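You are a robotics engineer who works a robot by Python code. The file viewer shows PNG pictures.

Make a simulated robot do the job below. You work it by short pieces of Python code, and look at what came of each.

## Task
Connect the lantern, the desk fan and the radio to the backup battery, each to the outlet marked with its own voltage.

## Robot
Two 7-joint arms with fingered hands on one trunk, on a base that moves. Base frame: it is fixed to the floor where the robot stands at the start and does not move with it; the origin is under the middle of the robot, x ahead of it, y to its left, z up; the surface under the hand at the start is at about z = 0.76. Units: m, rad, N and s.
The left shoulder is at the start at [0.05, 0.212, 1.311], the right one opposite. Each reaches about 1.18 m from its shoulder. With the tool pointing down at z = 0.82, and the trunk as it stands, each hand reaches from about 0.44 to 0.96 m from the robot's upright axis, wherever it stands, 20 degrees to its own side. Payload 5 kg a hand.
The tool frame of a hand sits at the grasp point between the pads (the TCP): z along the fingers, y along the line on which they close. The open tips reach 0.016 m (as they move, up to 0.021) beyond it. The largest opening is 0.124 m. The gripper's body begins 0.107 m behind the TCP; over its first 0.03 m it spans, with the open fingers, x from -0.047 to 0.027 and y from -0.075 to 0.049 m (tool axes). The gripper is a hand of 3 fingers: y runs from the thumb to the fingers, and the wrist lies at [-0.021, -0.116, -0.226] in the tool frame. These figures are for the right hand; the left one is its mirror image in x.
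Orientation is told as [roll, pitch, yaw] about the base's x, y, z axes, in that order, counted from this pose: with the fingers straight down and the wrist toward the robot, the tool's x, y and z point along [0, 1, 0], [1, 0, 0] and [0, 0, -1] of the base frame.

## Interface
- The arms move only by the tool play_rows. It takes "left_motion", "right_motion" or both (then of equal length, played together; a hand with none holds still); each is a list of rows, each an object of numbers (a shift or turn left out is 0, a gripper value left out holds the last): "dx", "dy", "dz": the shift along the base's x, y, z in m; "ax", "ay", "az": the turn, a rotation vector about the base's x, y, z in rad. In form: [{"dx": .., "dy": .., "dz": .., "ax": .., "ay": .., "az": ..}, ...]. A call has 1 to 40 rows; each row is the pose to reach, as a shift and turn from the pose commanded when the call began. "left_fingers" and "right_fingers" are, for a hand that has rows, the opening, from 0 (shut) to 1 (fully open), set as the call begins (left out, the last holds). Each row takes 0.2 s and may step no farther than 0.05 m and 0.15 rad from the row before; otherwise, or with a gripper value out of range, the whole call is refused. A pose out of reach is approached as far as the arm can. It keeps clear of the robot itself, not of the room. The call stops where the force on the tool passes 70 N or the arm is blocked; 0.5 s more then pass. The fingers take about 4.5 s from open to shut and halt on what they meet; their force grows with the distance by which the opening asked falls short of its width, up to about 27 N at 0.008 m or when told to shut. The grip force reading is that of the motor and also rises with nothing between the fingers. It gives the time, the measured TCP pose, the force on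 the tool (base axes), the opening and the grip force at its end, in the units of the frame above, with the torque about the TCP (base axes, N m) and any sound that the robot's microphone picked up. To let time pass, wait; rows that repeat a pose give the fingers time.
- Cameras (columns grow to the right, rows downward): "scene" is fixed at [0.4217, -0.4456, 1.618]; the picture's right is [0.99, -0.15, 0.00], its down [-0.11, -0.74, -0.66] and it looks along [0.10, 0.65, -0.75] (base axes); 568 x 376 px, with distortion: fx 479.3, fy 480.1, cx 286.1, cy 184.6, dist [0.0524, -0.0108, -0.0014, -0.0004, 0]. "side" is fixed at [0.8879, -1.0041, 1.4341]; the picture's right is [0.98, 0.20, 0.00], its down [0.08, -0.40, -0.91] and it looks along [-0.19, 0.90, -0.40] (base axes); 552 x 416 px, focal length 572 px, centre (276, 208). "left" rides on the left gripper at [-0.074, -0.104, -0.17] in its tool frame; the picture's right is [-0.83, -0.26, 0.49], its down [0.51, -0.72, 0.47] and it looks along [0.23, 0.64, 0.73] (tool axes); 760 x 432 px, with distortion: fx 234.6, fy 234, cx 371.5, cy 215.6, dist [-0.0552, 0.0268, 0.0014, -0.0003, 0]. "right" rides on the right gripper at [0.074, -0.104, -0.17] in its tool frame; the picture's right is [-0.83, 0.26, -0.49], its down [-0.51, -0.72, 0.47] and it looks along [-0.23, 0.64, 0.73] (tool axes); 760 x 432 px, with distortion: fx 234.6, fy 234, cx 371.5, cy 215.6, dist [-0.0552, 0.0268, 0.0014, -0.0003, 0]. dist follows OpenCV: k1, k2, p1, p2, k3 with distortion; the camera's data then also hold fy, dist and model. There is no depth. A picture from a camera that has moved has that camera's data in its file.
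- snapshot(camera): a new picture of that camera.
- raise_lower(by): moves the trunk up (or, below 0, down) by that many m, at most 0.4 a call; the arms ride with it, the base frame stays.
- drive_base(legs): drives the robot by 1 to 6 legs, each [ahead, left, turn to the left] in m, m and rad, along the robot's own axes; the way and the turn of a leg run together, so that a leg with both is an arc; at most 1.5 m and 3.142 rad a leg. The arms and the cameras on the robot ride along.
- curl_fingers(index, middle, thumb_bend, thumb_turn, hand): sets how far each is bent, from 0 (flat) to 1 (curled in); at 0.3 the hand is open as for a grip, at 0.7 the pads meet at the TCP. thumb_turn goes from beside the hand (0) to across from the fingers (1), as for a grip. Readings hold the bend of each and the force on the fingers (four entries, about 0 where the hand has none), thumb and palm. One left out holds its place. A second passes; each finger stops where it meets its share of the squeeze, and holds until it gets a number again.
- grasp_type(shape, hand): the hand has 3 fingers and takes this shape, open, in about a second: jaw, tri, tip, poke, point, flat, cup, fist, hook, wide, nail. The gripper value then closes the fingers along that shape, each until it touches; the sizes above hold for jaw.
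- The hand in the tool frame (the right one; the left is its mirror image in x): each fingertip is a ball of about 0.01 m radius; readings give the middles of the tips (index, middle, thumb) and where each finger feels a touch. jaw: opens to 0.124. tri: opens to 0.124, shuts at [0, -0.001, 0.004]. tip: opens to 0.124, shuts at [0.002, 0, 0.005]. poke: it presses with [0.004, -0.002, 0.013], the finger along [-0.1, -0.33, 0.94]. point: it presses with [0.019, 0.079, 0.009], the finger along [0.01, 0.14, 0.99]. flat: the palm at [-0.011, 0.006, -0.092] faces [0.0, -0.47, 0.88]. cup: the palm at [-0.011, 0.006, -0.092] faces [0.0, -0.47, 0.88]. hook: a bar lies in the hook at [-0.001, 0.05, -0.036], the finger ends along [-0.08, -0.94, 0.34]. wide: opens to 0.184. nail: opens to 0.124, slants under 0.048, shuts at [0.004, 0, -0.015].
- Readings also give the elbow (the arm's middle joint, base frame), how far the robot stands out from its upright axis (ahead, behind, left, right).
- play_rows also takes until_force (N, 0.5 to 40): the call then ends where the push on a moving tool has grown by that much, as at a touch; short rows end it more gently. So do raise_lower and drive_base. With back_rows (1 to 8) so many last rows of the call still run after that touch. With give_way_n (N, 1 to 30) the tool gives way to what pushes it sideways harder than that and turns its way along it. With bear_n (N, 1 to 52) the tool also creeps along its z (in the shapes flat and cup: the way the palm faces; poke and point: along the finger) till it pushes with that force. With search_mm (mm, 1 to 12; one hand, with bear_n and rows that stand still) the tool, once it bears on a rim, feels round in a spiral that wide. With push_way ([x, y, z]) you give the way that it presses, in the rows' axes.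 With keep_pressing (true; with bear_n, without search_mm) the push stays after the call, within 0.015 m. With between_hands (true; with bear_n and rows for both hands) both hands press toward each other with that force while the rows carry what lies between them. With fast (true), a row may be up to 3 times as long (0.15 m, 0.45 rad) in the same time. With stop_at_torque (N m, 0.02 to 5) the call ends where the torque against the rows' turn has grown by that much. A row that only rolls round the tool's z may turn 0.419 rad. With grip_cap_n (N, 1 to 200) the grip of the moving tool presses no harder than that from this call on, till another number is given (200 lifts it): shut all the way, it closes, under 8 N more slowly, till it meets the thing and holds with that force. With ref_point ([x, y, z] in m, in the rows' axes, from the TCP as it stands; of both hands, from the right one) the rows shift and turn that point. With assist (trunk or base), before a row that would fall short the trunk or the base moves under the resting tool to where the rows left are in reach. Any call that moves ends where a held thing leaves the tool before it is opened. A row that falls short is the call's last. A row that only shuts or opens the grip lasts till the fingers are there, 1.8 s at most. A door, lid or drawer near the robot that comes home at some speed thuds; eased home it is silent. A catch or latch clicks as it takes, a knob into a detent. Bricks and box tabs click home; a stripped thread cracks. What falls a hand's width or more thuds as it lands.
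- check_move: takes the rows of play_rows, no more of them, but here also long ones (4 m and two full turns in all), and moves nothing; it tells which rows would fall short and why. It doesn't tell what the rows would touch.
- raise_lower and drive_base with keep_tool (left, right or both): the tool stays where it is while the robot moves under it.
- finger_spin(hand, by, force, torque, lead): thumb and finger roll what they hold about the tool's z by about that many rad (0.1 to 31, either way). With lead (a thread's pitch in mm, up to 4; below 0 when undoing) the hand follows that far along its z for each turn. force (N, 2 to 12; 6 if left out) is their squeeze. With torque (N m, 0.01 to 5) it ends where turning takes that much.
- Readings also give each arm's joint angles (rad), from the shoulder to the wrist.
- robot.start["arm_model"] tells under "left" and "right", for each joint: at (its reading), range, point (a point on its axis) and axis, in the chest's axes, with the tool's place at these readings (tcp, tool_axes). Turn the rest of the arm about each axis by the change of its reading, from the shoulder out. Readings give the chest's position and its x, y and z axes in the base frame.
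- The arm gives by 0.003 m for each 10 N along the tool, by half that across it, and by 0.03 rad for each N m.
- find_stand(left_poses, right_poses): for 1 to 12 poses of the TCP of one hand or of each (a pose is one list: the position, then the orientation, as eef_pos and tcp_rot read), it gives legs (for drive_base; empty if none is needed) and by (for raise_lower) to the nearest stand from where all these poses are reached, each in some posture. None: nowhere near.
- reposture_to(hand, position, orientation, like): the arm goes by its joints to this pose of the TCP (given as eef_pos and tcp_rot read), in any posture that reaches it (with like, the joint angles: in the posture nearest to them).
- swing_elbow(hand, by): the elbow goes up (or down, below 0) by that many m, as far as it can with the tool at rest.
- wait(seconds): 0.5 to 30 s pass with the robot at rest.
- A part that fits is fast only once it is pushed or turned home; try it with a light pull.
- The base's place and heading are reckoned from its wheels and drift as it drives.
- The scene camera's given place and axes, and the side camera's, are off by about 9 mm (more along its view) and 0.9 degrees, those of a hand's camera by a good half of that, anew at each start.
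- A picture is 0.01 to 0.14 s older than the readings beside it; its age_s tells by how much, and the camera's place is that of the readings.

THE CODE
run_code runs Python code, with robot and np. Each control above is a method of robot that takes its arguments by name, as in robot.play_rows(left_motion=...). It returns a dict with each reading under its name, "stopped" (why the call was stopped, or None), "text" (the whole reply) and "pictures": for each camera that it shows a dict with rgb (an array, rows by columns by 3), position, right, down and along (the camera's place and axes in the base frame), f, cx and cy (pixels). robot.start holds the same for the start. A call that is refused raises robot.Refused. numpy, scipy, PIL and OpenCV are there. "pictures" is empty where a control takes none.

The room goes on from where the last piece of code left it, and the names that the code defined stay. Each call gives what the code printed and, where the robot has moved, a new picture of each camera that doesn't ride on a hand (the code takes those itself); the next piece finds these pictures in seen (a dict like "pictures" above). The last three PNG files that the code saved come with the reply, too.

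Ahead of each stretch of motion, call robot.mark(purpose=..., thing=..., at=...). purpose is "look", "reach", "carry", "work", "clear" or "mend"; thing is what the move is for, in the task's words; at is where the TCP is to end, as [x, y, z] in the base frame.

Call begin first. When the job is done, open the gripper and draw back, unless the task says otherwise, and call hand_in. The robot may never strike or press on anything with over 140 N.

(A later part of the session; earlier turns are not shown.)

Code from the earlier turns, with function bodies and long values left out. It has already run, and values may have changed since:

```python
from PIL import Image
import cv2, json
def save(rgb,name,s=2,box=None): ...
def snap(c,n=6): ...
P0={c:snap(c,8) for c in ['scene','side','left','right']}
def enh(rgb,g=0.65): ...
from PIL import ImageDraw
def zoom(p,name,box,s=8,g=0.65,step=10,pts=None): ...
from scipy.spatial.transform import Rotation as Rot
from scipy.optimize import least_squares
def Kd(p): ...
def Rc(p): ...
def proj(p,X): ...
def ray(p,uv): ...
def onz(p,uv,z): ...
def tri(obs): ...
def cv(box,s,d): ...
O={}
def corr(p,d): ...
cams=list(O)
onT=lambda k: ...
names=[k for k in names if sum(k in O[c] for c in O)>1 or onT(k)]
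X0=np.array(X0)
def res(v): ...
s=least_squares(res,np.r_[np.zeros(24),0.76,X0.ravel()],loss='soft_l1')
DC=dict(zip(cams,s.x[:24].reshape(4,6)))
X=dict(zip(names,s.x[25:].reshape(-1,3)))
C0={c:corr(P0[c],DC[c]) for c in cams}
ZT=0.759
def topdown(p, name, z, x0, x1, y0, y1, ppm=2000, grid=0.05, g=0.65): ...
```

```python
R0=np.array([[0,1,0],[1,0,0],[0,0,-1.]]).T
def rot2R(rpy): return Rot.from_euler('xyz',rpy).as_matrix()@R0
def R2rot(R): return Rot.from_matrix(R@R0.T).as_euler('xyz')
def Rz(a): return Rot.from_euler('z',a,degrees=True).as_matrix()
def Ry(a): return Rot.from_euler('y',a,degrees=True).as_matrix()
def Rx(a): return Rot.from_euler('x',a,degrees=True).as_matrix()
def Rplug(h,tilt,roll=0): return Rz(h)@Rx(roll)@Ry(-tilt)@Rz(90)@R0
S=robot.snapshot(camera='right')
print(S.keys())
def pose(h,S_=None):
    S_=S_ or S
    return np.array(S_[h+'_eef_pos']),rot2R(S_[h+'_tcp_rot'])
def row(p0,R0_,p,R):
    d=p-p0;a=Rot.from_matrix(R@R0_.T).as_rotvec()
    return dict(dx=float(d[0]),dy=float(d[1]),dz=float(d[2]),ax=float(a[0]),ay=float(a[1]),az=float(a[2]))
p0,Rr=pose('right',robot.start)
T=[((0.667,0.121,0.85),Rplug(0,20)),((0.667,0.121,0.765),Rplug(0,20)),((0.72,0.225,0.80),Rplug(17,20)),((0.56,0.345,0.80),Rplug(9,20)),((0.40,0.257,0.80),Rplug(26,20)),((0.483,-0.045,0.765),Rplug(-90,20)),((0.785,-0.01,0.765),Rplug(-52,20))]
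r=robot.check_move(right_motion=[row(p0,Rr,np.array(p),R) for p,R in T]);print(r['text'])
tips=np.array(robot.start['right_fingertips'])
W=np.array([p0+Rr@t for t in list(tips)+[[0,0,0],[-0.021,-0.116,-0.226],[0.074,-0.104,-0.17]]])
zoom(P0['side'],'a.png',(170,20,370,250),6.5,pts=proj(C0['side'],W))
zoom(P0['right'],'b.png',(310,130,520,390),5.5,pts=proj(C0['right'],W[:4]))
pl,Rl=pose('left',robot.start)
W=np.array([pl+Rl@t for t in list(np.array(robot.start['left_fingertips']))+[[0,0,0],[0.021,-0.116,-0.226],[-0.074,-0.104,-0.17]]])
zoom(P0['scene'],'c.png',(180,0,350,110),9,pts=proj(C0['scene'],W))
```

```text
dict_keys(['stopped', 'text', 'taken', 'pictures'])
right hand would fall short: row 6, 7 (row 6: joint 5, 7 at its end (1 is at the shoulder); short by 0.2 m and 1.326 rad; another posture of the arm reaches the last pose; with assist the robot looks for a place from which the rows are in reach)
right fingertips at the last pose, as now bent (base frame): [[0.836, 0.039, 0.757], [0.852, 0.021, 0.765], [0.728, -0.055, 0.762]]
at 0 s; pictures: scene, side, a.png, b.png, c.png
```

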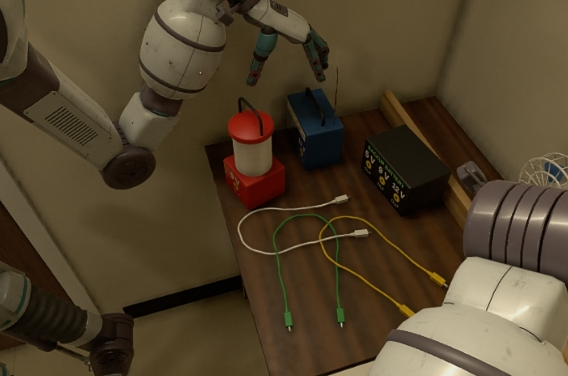

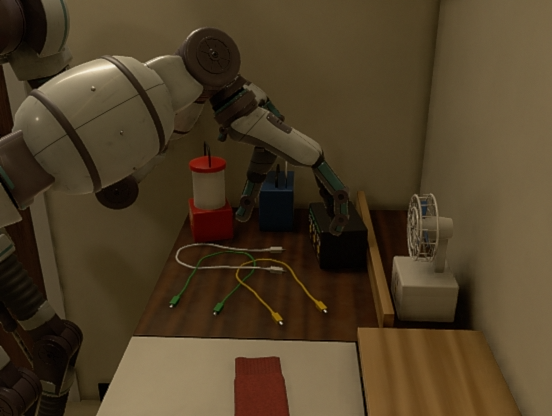

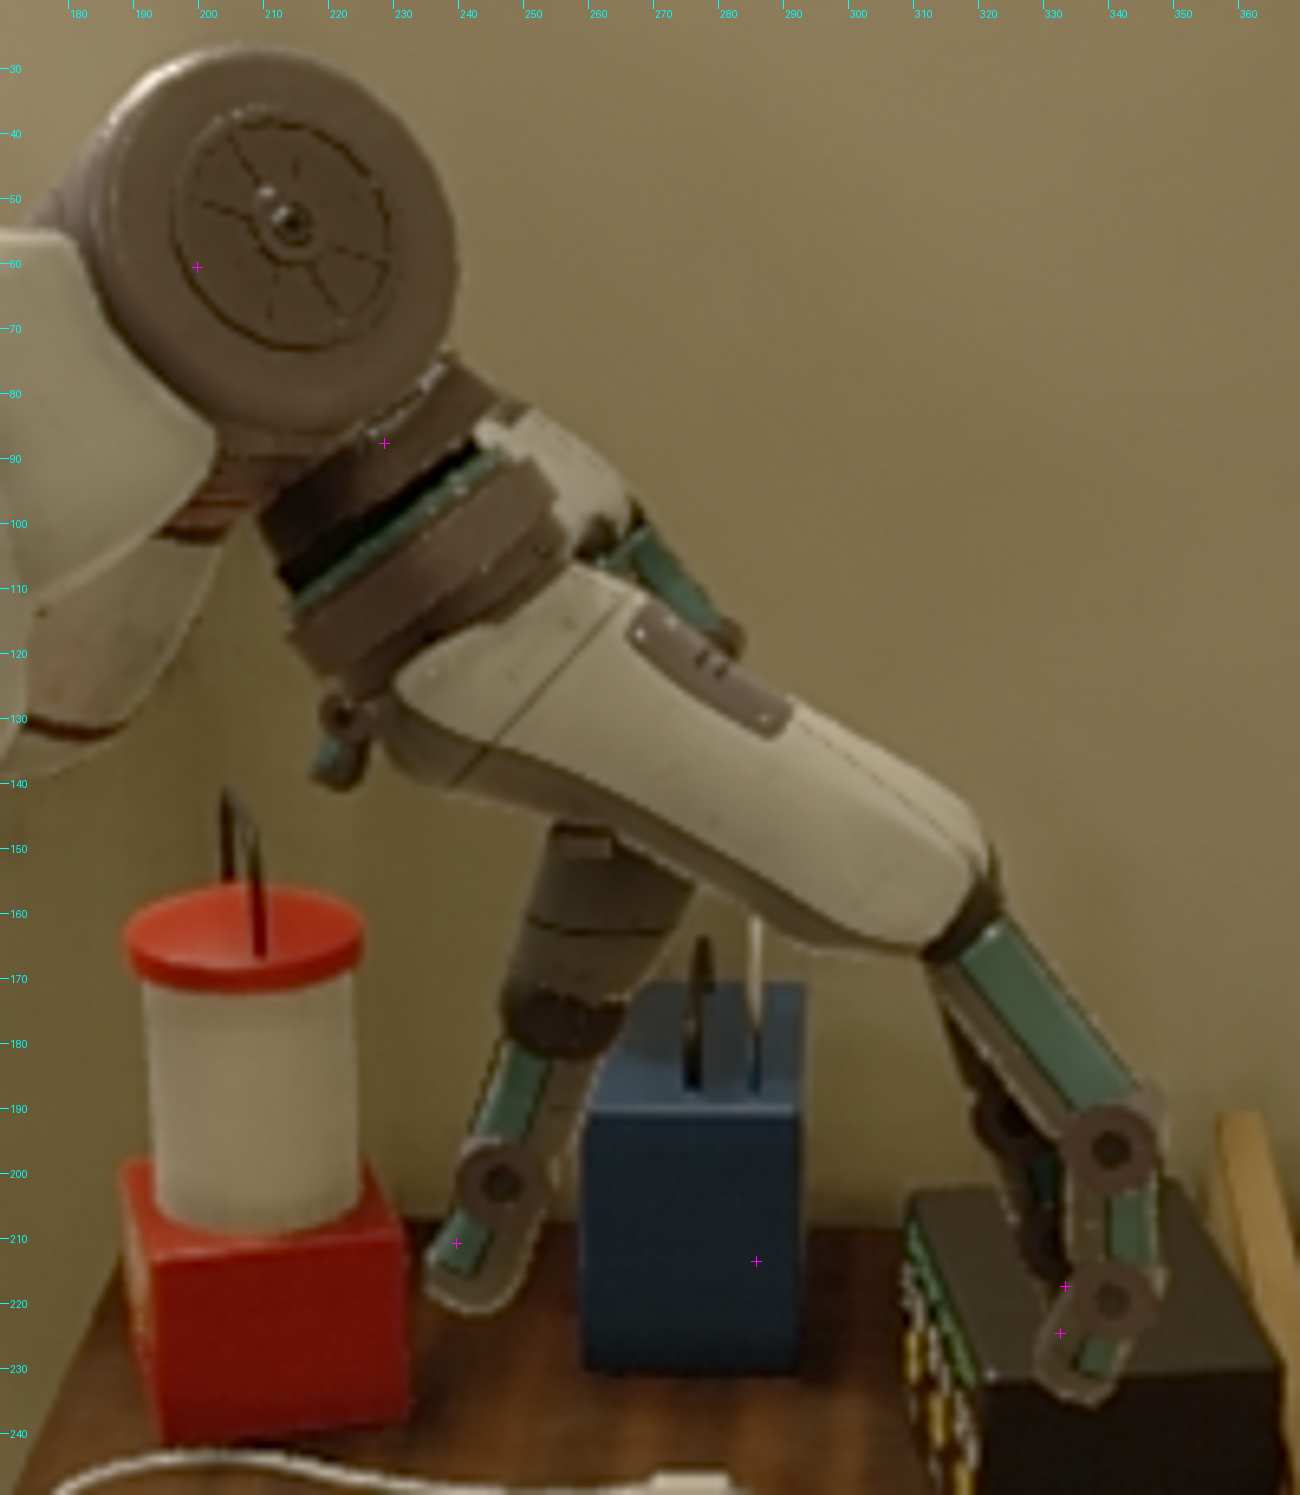

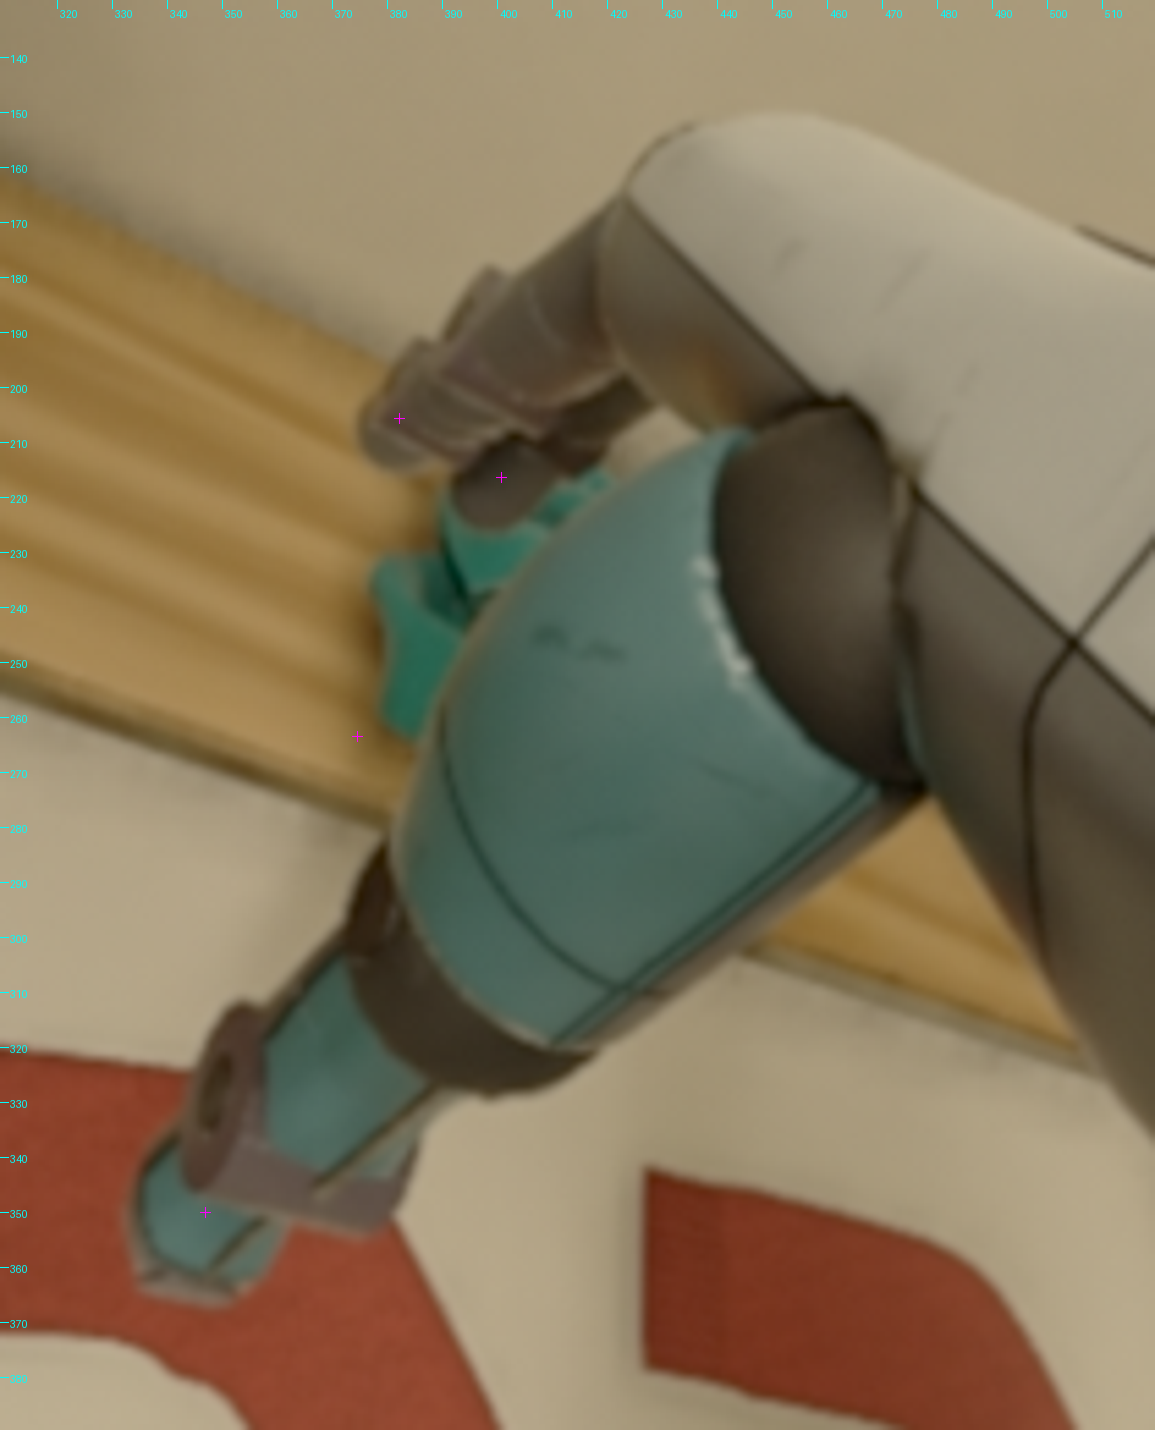

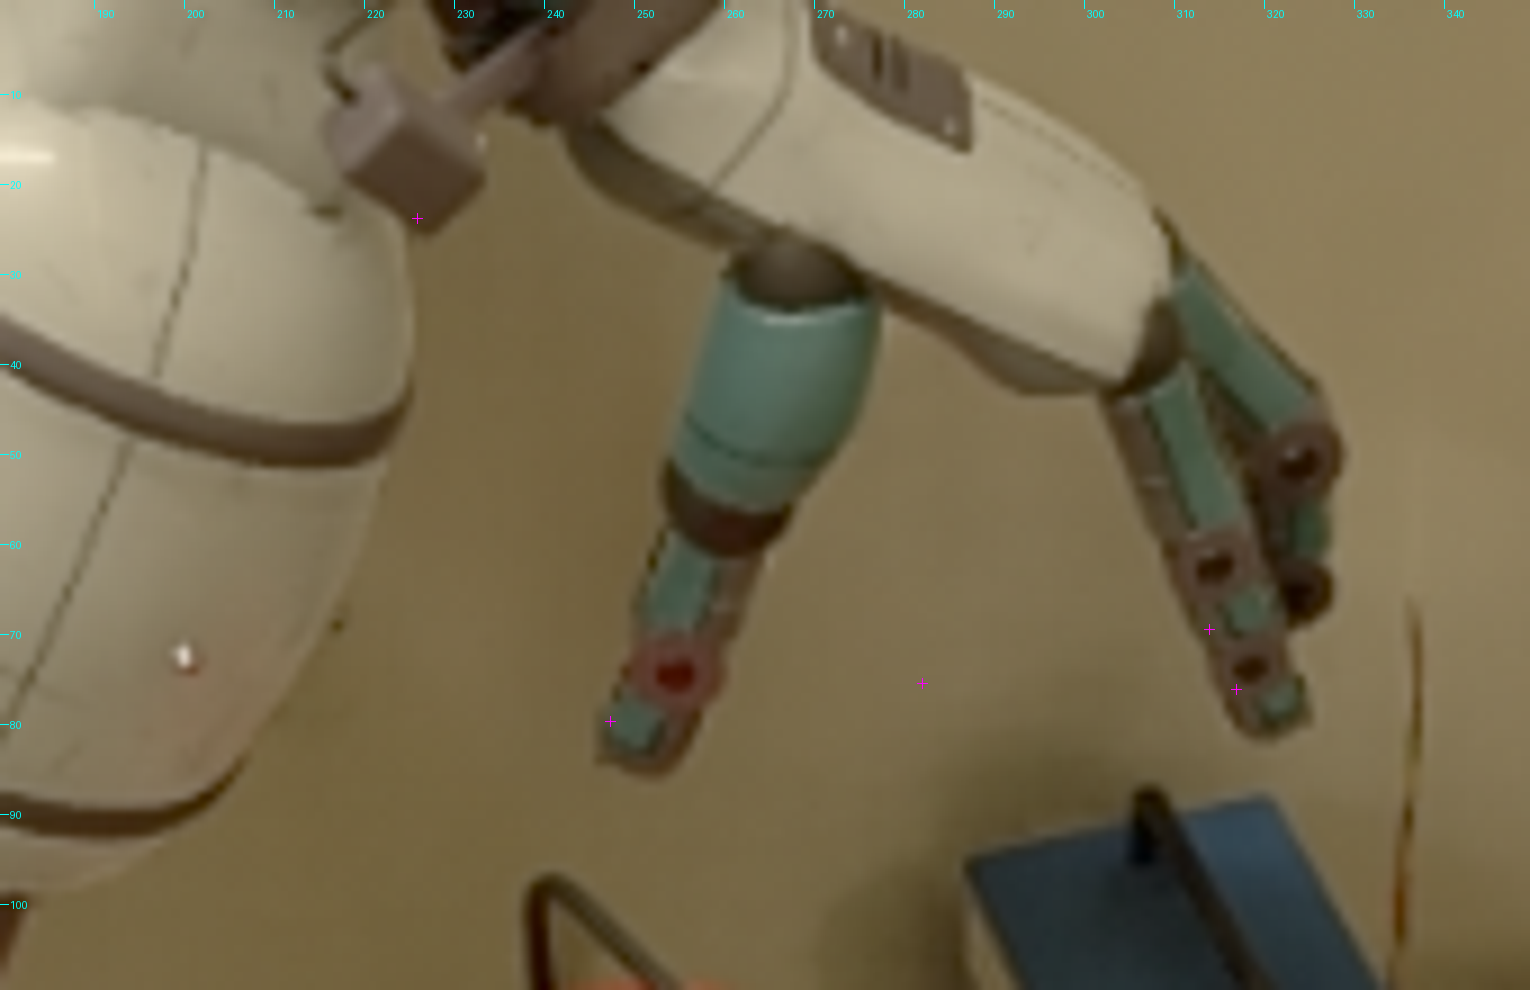

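```python
robot.mark(purpose='reach',thing='cable plug',at=[0.7527,-0.2333,1.072])
S=robot.grasp_type(shape='nail',hand='right')
print(S['text'])
Q={c:snap(c,4) for c in ['side','right']}
zoom(Q['side'],'a.png',(170,20,370,250),5)
zoom(Q['right'],'b.png',(310,130,520,390),4)
```

```text
time: 0.9
left_eef_pos: [0.5374, 0.3753, 0.9991]
left_tcp_rot: [-0.001, -0.001, 0.001]
left_force: [0.0, -0.2, 0.0]
left_moment: [0.03, 0.01, 0.01]
left_opening: 0.1238
left_finger_force: 0.2
left_shape: jaw
left_bend: [0.3, 0.3, 0.3, 0.97]
left_finger forces: [0.1, 0.0, 0.1, 0.0, 0.1, 0.0]
left_fingertips: [[-0.0093, 0.072, 0.0037], [0.0157, 0.0705, 0.0046], [-0.0005, -0.0723, 0.0016]]
left_joint angles: [0.539, 0.234, 0.391, 2.347, 0.4, -1.962, -0.112]
left_elbow: [0.1729, 0.3386, 0.8658]
right_eef_pos: [0.7526, -0.2333, 1.072]
right_tcp_rot: [0.0, 0.0, 0.0]
right_force: [0.0, 0.3, 0.4]
right_moment: [0.0, 0.03, -0.01]
right_opening: 0.1188
right_finger_force: 0.0
right_shape: nail
right_bend: [0.32, 0.9, 0.3, 0.97]
right_finger forces: [0.0, 0.0, 0.0, 0.0, 0.0, 0.0]
right_fingertips: [[0.0008, 0.0667, 0.004], [-0.0132, -0.004, -0.0507], [0.0005, -0.072, 0.002]]
right_joint angles: [1.377, 0.869, -0.897, 1.916, -2.311, 1.473, -2.313]
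right_elbow: [0.3432, -0.5586, 1.1578]
trunk travel left (down, up): [-0.498, 0.065]
robot x, y, heading: [-0.0032, -0.0006, 0.001]
stands out: [0.832, 0.26, 0.464, 0.654]
chest position: [0.0315, -0.0002, 1.3173]
chest axes: [[0.9408, 0.0, -0.3391], [0.0, 1.0, 0.0], [0.3391, 0.0, 0.9408]]
at 1 s; pictures: scene, side, a.png, b.png
```

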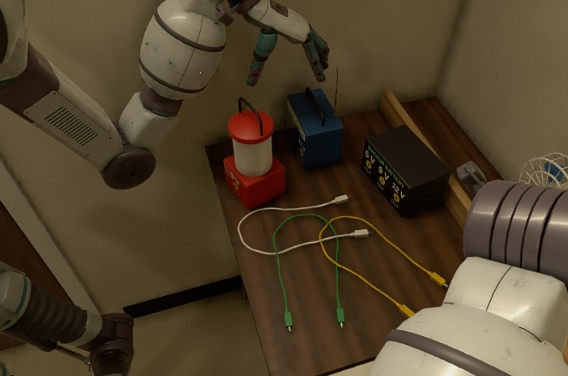

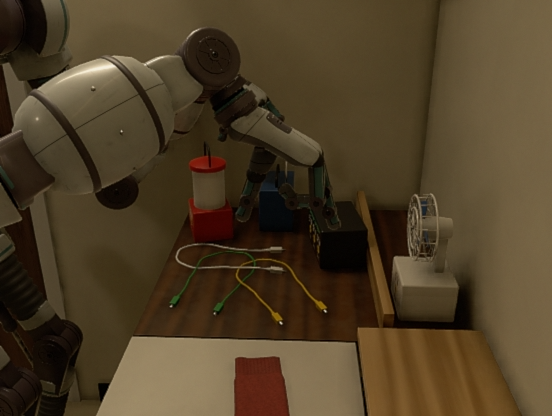

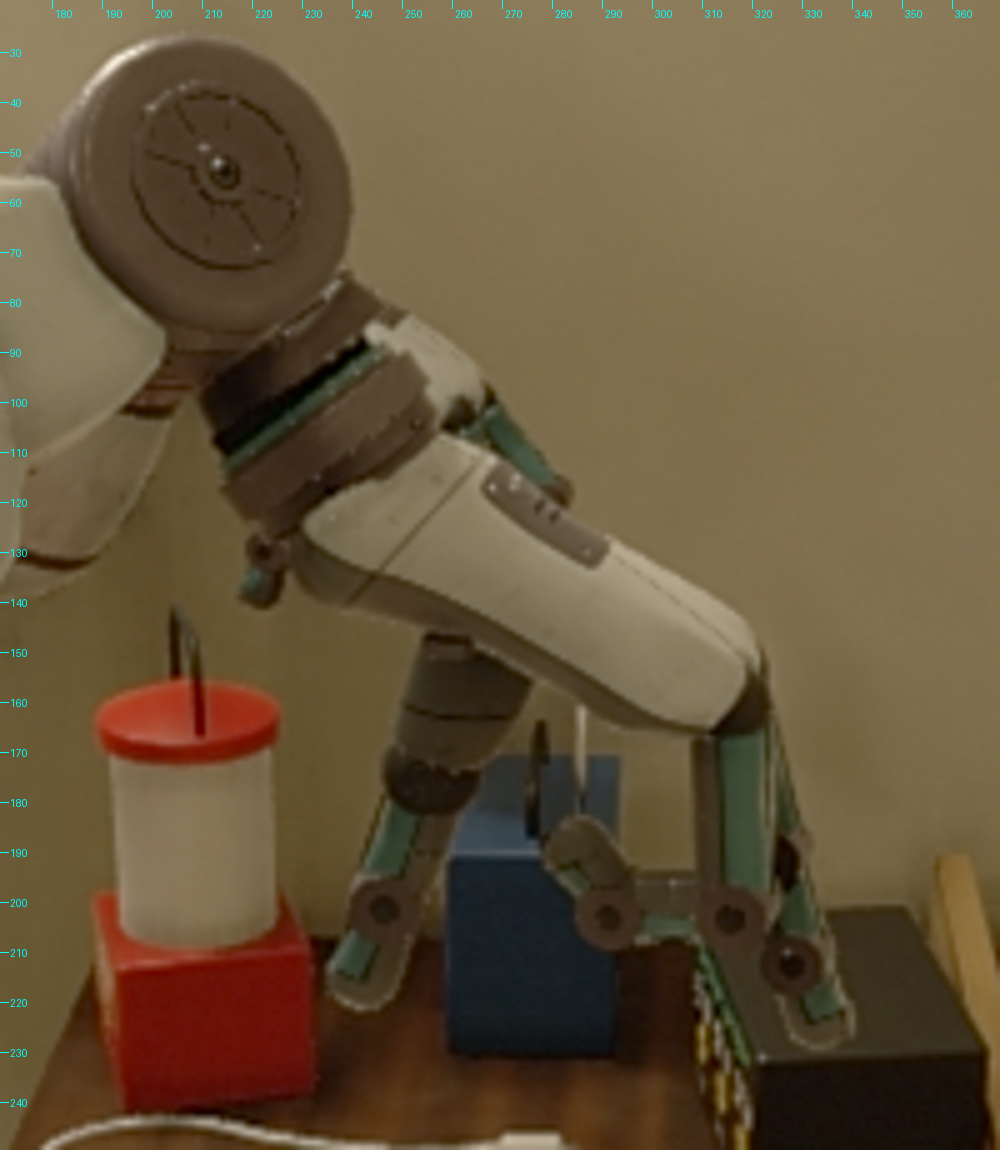

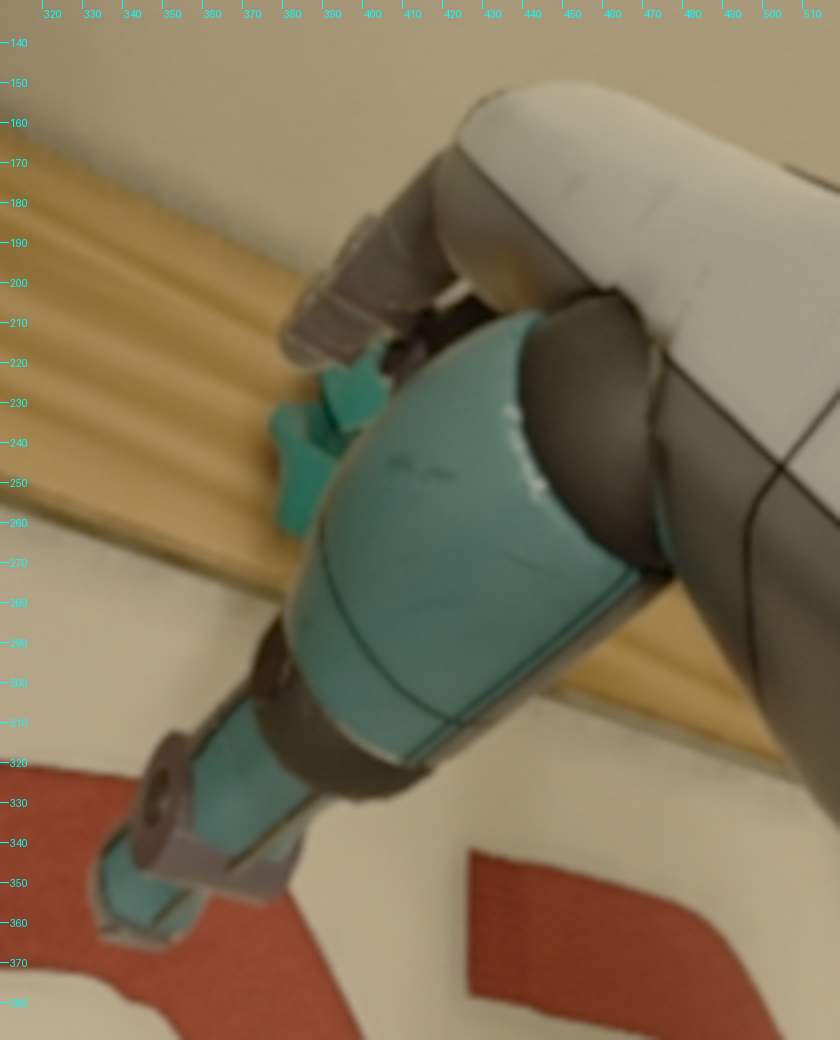

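```python
AM=robot.start['arm_model']
def fk(h,q,cp,cR):
    m=AM[h];R=np.eye(3);t=np.zeros(3);pts=[];axs=[]
    for i in range(7):
        a=np.array(m['axis'][i]);a=a/np.linalg.norm(a);p=np.array(m['point'][i])
        pts.append(cp+cR@(R@p+t));axs.append(cR@R@a)
        Ri=Rot.from_rotvec(a*(q[i]-m['at'][i])).as_matrix()
        t=R@(p-Ri@p)+t;R=R@Ri
    return cp+cR@(R@np.array(m['tcp'])+t),cR@R@np.array(m['tool_axes']).T,np.array(pts),np.array(axs)
def chest(S_): return np.array(S_['chest position']),np.array(S_['chest axes']).T
cp,cR=chest(S)
print(fk('left',S['left_joint angles'],cp,cR)[:3])
def iktrack(h,q,cp,cR,p,R,n=30):
    q=np.array(q,float);rg=np.array(AM[h]['range'])
    p0,R0_,_,_=fk(h,q,cp,cR);rv=Rot.from_matrix(R@R0_.T).as_rotvec()
    for s in list(np.linspace(0,1,n))+[1]*5:
        pt=p0+(p-p0)*s;Rt=Rot.from_rotvec(rv*s).as_matrix()@R0_
        for it in range(2):
            pc,Rc_,pts,axs=fk(h,q,cp,cR)
            J=np.vstack([np.cross(axs,pc-pts).T,axs.T*0.3]);e=np.r_[pt-pc,0.3*Rot.from_matrix(Rt@Rc_.T).as_rotvec()]
            Jp=J.T@np.linalg.inv(J@J.T+1e-5*np.eye(6))
            push=np.clip(rg[:,0]+0.25-q,0,1)-np.clip(q-rg[:,1]+0.25,0,1)
            q=np.clip(q+Jp@e+(np.eye(7)-Jp@J)@push*0.5,rg[:,0],rg[:,1])
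    pc,Rc_,pts,axs=fk(h,q,cp,cR)
    return q,np.linalg.norm(pc-p),pts
def segd(a,b,c,d):
    A=a+np.linspace(0,1,30)[:,None]*(b-a);B=c+np.linspace(0,1,10)[:,None]*(d-c)
    return np.linalg.norm(A[:,None]-B[None],axis=2).min()
TT=[('wB',(0.667,0.121,0.755),0),('9V',(0.72,0.225,0.785),17),('wA',(0.648,0.218,0.755),17),('lan0',(0.35,0.23,0.785),26),('lan',(0.40,0.257,0.785),26),('yA',(0.787,-0.008,0.755),-52),('12V',(0.74,0.173,0.785),17),('gA',(0.483,-0.045,0.755),-90),('5V',(0.705,0.277,0.785),17),('gB',(0.58,-0.053,0.755),-95),('fan',(0.77,0.01,0.785),9),('yB',(0.705,-0.065,0.755),-55),('rad',(0.56,0.345,0.785),9)]
for base in [(0,0,0),(0,-0.25,0),(0,-0.25,20),(0.03,-0.33,30)]:
    Rb=Rz(base[2]);cpb=Rb@cp+[base[0],base[1],0];cRb=Rb@cR
    q=S['left_joint angles'];print(base)
    for n_,p,h in TT:
        q,e,pts=iktrack('left',q,cpb,cRb,np.array(p),Rplug(h,15))
        print('  ',n_,np.round(q,2),'err %.3f'%e,'elb',np.round(pts[3],2),'wr',np.round(pts[5],2),'lan %.3f'%segd(pts[3],pts[5],np.array([.459,.287,.76]),np.array([.459,.287,.97])))
print(r.keys())
```

```text
(array([0.5373, 0.3747, 0.9985]), array([[ 0.0017,  1.    , -0.0002],
       [ 1.    , -0.0016,  0.0004],
       [ 0.0004, -0.0002, -1.    ]]), array([[0.0503, 0.1277, 1.3105],
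       [0.0503, 0.2115, 1.3105],
       [0.0771, 0.2448, 1.1735],
       [0.1716, 0.3358, 0.8632],
       [0.2701, 0.3655, 0.9666],
       [0.4216, 0.3961, 1.2241],
       [0.4547, 0.3961, 1.1801]]))
(0, 0, 0)
   wB [ 0.54 -0.18 -0.26  1.67 -0.83 -1.78  1.71] err 0.000 elb [0.17 0.12 0.86] wr [0.59 0.01 0.97] lan 0.239
   9V [ 0.71 -0.21 -0.02  1.54 -0.91 -1.83  1.77] err 0.000 elb [0.25 0.11 0.89] wr [0.68 0.09 1.  ] lan 0.185
   wA [ 0.54 -0.21 -0.07  1.69 -0.92 -1.83  1.78] err 0.000 elb [0.18 0.11 0.86] wr [0.61 0.08 0.97] lan 0.194
   lan0 [-0.05 -0.27 -0.18  2.31 -1.07 -1.88  1.8 ] err 0.000 elb [-0.1   0.08  0.87] wr [0.33 0.09 1.  ] lan 0.236
   lan [ 0.07 -0.27 -0.08  2.25 -1.04 -1.88  1.74] err 0.000 elb [-0.04  0.08  0.86] wr [0.38 0.12 1.  ] lan 0.188
   yA [ 0.7  -0.11 -0.37  1.49 -0.42 -1.33  1.13] err 0.000 elb [0.25 0.15 0.88] wr [ 0.65 -0.02  0.97] lan 0.210
   12V [ 0.76 -0.23 -0.09  1.44 -0.9  -1.86  1.86] err 0.000 elb [0.27 0.1  0.9 ] wr [0.7  0.04 1.  ] lan 0.213
   gA [ 0.28  0.27 -0.65  2.16 -0.08 -1.3   0.82] err 0.000 elb [0.05 0.32 0.84] wr [0.37 0.03 0.97] lan 0.250
   5V [ 0.68 -0.17  0.04  1.6  -0.9  -1.79  1.7 ] err 0.000 elb [0.24 0.13 0.88] wr [0.66 0.14 1.  ] lan 0.150
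   gB [ 0.42  0.16 -0.53  1.97  0.07 -1.27  0.59] err 0.000 elb [0.12 0.27 0.84] wr [0.47 0.04 0.97] lan 0.203
   fan [ 0.88 -0.28 -0.35  1.2  -0.76 -1.9   2.04] err 0.000 elb [0.31 0.07 0.93] wr [ 0.71 -0.12  1.  ] lan 0.261
   yB [ 0.66  0.02 -0.65  1.65 -0.34 -1.47  1.33] err 0.000 elb [0.23 0.2  0.86] wr [ 0.56 -0.07  0.97] lan 0.211
   rad [ 0.35 -0.02  0.03  2.03 -0.71 -1.8   1.53] err 0.000 elb [0.09 0.2  0.83] wr [0.5  0.22 1.  ] lan 0.071
(0, -0.25, 0)
   wB [ 0.54 -0.16  0.24  1.77 -0.76 -1.49  1.3 ] err 0.000 elb [ 0.17 -0.11  0.85] wr [0.59 0.01 0.97] lan 0.306
   9V [ 0.77 -0.07  0.36  1.53 -0.84 -1.58  1.47] err 0.000 elb [ 0.28 -0.06  0.89] wr [0.68 0.09 1.  ] lan 0.261
   wA [ 0.61 -0.11  0.37  1.69 -0.82 -1.56  1.45] err 0.000 elb [ 0.21 -0.08  0.86] wr [0.61 0.08 0.97] lan 0.244
   lan0 [ 0.09 -0.15  0.44  2.31 -0.68 -1.7   1.45] err 0.000 elb [-0.04 -0.1   0.84] wr [0.33 0.09 1.  ] lan 0.236
   lan [ 0.2  -0.09  0.45  2.2  -0.67 -1.72  1.44] err 0.000 elb [ 0.01 -0.07  0.83] wr [0.38 0.12 1.  ] lan 0.188
   yA [ 0.63  0.1  -0.06  1.61 -0.14 -1.25  0.82] err 0.000 elb [0.22 0.01 0.86] wr [ 0.65 -0.02  0.97] lan 0.292
   12V [ 0.77 -0.03  0.2   1.5  -0.79 -1.67  1.59] err 0.000 elb [ 0.28 -0.05  0.89] wr [0.7  0.04 1.  ] lan 0.291
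   gA [ 0.03  0.45 -0.09  2.22  0.4  -1.13  0.44] err 0.000 elb [-0.05  0.17  0.89] wr [0.37 0.03 0.97] lan 0.269
   5V [ 0.72  0.08  0.3   1.54 -0.68 -1.63  1.5 ] err 0.000 elb [0.26 0.01 0.88] wr [0.66 0.14 1.  ] lan 0.201
   gB [ 0.28  0.42 -0.13  2.03  0.5  -1.18  0.3 ] err 0.000 elb [0.05 0.15 0.87] wr [0.47 0.04 0.97] lan 0.239
   fan [ 0.77 -0.16  0.03  1.46 -0.85 -1.7   1.65] err 0.000 elb [ 0.28 -0.11  0.9 ] wr [ 0.71 -0.12  1.  ] lan 0.402
   yB [ 0.47  0.1  -0.15  1.83 -0.17 -1.31  0.86] err 0.000 elb [0.15 0.01 0.84] wr [ 0.56 -0.07  0.97] lan 0.331
   rad [ 0.42  0.17  0.43  1.87 -0.43 -1.59  1.3 ] err 0.000 elb [0.12 0.06 0.85] wr [0.5  0.22 1.  ] lan 0.082
(0, -0.25, 20)
   wB [ 0.63 -0.17 -0.18  1.56 -0.71 -1.52  1.42] err 0.000 elb [ 0.16 -0.06  0.87] wr [0.59 0.01 0.97] lan 0.298
   9V [ 0.88 -0.14 -0.07  1.28 -0.75 -1.6   1.62] err 0.000 elb [ 0.25 -0.01  0.92] wr [0.68 0.09 1.  ] lan 0.241
   wA [ 0.71 -0.13 -0.08  1.48 -0.75 -1.61  1.59] err 0.000 elb [ 0.19 -0.02  0.88] wr [0.61 0.08 0.97] lan 0.233
   lan0 [ 0.2  -0.06  0.03  2.18 -0.73 -1.75  1.48] err 0.000 elb [-0.05 -0.07  0.83] wr [0.33 0.09 1.  ] lan 0.236
   lan [ 0.32 -0.05  0.04  2.07 -0.72 -1.75  1.48] err 0.000 elb [ 0.   -0.05  0.83] wr [0.38 0.12 1.  ] lan 0.188
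   yA [ 0.79 -0.05 -0.4   1.38 -0.14 -1.18  0.84] err 0.000 elb [0.21 0.01 0.89] wr [ 0.65 -0.02  0.97] lan 0.292
   12V [ 0.9  -0.16 -0.17  1.24 -0.72 -1.65  1.71] err 0.000 elb [ 0.26 -0.02  0.93] wr [0.7  0.04 1.  ] lan 0.276
   gA [ 0.39  0.45 -0.53  2.09  0.42 -1.17  0.43] err 0.000 elb [-0.05  0.16  0.87] wr [0.37 0.03 0.97] lan 0.269
   5V [ 0.88 -0.04 -0.1   1.3  -0.64 -1.6   1.61] err 0.000 elb [0.24 0.04 0.92] wr [0.66 0.14 1.  ] lan 0.188
   gB [ 0.58  0.34 -0.55  1.86  0.51 -1.18  0.28] err 0.000 elb [0.05 0.14 0.87] wr [0.47 0.04 0.97] lan 0.240
   fan [ 0.92 -0.21 -0.47  1.19 -0.6  -1.74  1.85] err 0.000 elb [ 0.28 -0.04  0.94] wr [ 0.71 -0.12  1.  ] lan 0.357
   yB [ 0.74  0.15 -0.69  1.63 -0.05 -1.29  1.08] err 0.000 elb [0.16 0.08 0.88] wr [ 0.56 -0.07  0.97] lan 0.296
   rad [ 0.63  0.33 -0.2   1.7  -0.27 -1.66  1.56] err 0.000 elb [0.08 0.16 0.88] wr [0.5  0.22 1.  ] lan 0.076
(0.03, -0.33, 30)
   wB [ 0.67 -0.17 -0.23  1.51 -0.64 -1.44  1.34] err 0.000 elb [ 0.17 -0.11  0.88] wr [0.59 0.01 0.97] lan 0.306
   9V [ 0.94 -0.15 -0.16  1.18 -0.68 -1.52  1.59] err 0.000 elb [ 0.26 -0.04  0.94] wr [0.68 0.09 1.  ] lan 0.254
   wA [ 0.77 -0.11 -0.16  1.39 -0.67 -1.54  1.54] err 0.000 elb [ 0.19 -0.06  0.89] wr [0.61 0.08 0.97] lan 0.240
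   lan0 [ 0.29  0.02 -0.01  2.09 -0.61 -1.71  1.41] err 0.000 elb [-0.03 -0.11  0.83] wr [0.33 0.09 1.  ] lan 0.236
   lan [ 0.41  0.02 -0.01  1.97 -0.61 -1.7   1.42] err 0.000 elb [ 0.02 -0.08  0.84] wr [0.38 0.12 1.  ] lan 0.188
   yA [ 0.84 -0.06 -0.49  1.33 -0.03 -1.13  0.75] err 0.000 elb [ 0.21 -0.03  0.9 ] wr [ 0.65 -0.02  0.97] lan 0.311
   12V [ 0.95 -0.16 -0.28  1.15 -0.64 -1.58  1.68] err 0.000 elb [ 0.27 -0.05  0.94] wr [0.7  0.04 1.  ] lan 0.291
   gA [ 0.49  0.51 -0.6   2.03  0.6  -1.13  0.3 ] err 0.000 elb [-0.06  0.11  0.89] wr [0.37 0.03 0.97] lan 0.269
   5V [ 0.96 -0.04 -0.21  1.17 -0.55 -1.52  1.59] err 0.000 elb [0.25 0.01 0.94] wr [0.66 0.14 1.  ] lan 0.200
   gB [ 0.67  0.37 -0.64  1.8   0.66 -1.15  0.16] err 0.000 elb [0.04 0.09 0.89] wr [0.47 0.04 0.97] lan 0.248
   fan [ 0.93 -0.21 -0.56  1.18 -0.54 -1.68  1.79] err 0.000 elb [ 0.27 -0.08  0.94] wr [ 0.71 -0.12  1.  ] lan 0.384
   yB [ 0.79  0.16 -0.77  1.61  0.07 -1.23  0.99] err 0.000 elb [0.14 0.04 0.89] wr [ 0.56 -0.07  0.97] lan 0.318
   rad [ 0.76  0.33 -0.32  1.56 -0.19 -1.55  1.51] err 0.000 elb [0.08 0.11 0.91] wr [0.5  0.22 1.  ] lan 0.080
dict_keys(['stopped', 'text', 'right hand would fall short', 'right fingertips at the last pose, as now bent (base frame)', 'pictures'])
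at 1 s; pictures: none, as the robot has not moved
```

```python
def uv(box,s,x,y): return np.array([box[0]+x/s-.5,box[1]+y/s-.5])
print('handle foot',tri([(C0['scene'],uv((200,60),9,556,680)),(C0['side'],uv((150,130),4.5,269,165))]))
print('handle far top',tri([(C0['scene'],uv((200,60),9,368,338)),(C0['side'],uv((150,130),4.5,248,52))]))
a=tri([(C0['scene'],uv((200,60),9,1207,580)),(C0['side'],uv((150,130),4.5,613,260))]);print('ant foot',a)
print('ant top',tri([(C0['scene'],uv((200,60),9,1235,58)),(C0['left'],uv((0,0),2,700,322))]))
zoom(P0['right'],'a.png',(300,150,760,432),3,g=0.5,step=50)
zoom(P0['side'],'b.png',(0,0,552,416),2.5,g=0.5,step=50)
zoom(P0['scene'],'c.png',(0,0,568,376),2.5,g=0.5,step=50)
print(onz(C0['right'],(527,345),0.76),onz(C0['right'],(545,430),0.76))
```

```text
handle foot (array([0.477 , 0.2474, 0.9589]), array([ 0., -0., -0.,  0.]))
handle far top (array([0.4454, 0.3183, 0.9994]), array([-0.2,  0.2,  0.3, -0.2]))
ant foot (array([0.6485, 0.3422, 0.8794]), array([ 0.1, -0.2, -0.2,  0.2]))
ant top (array([0.6457, 0.3519, 1.0251]), array([-0.2,  0.5, -0.3, -0.1]))
[ 0.9471 -0.9514  0.76  ] [ 0.7475 -0.9672  0.76  ]
at 1 s; pictures: a.png, b.png, c.png
```

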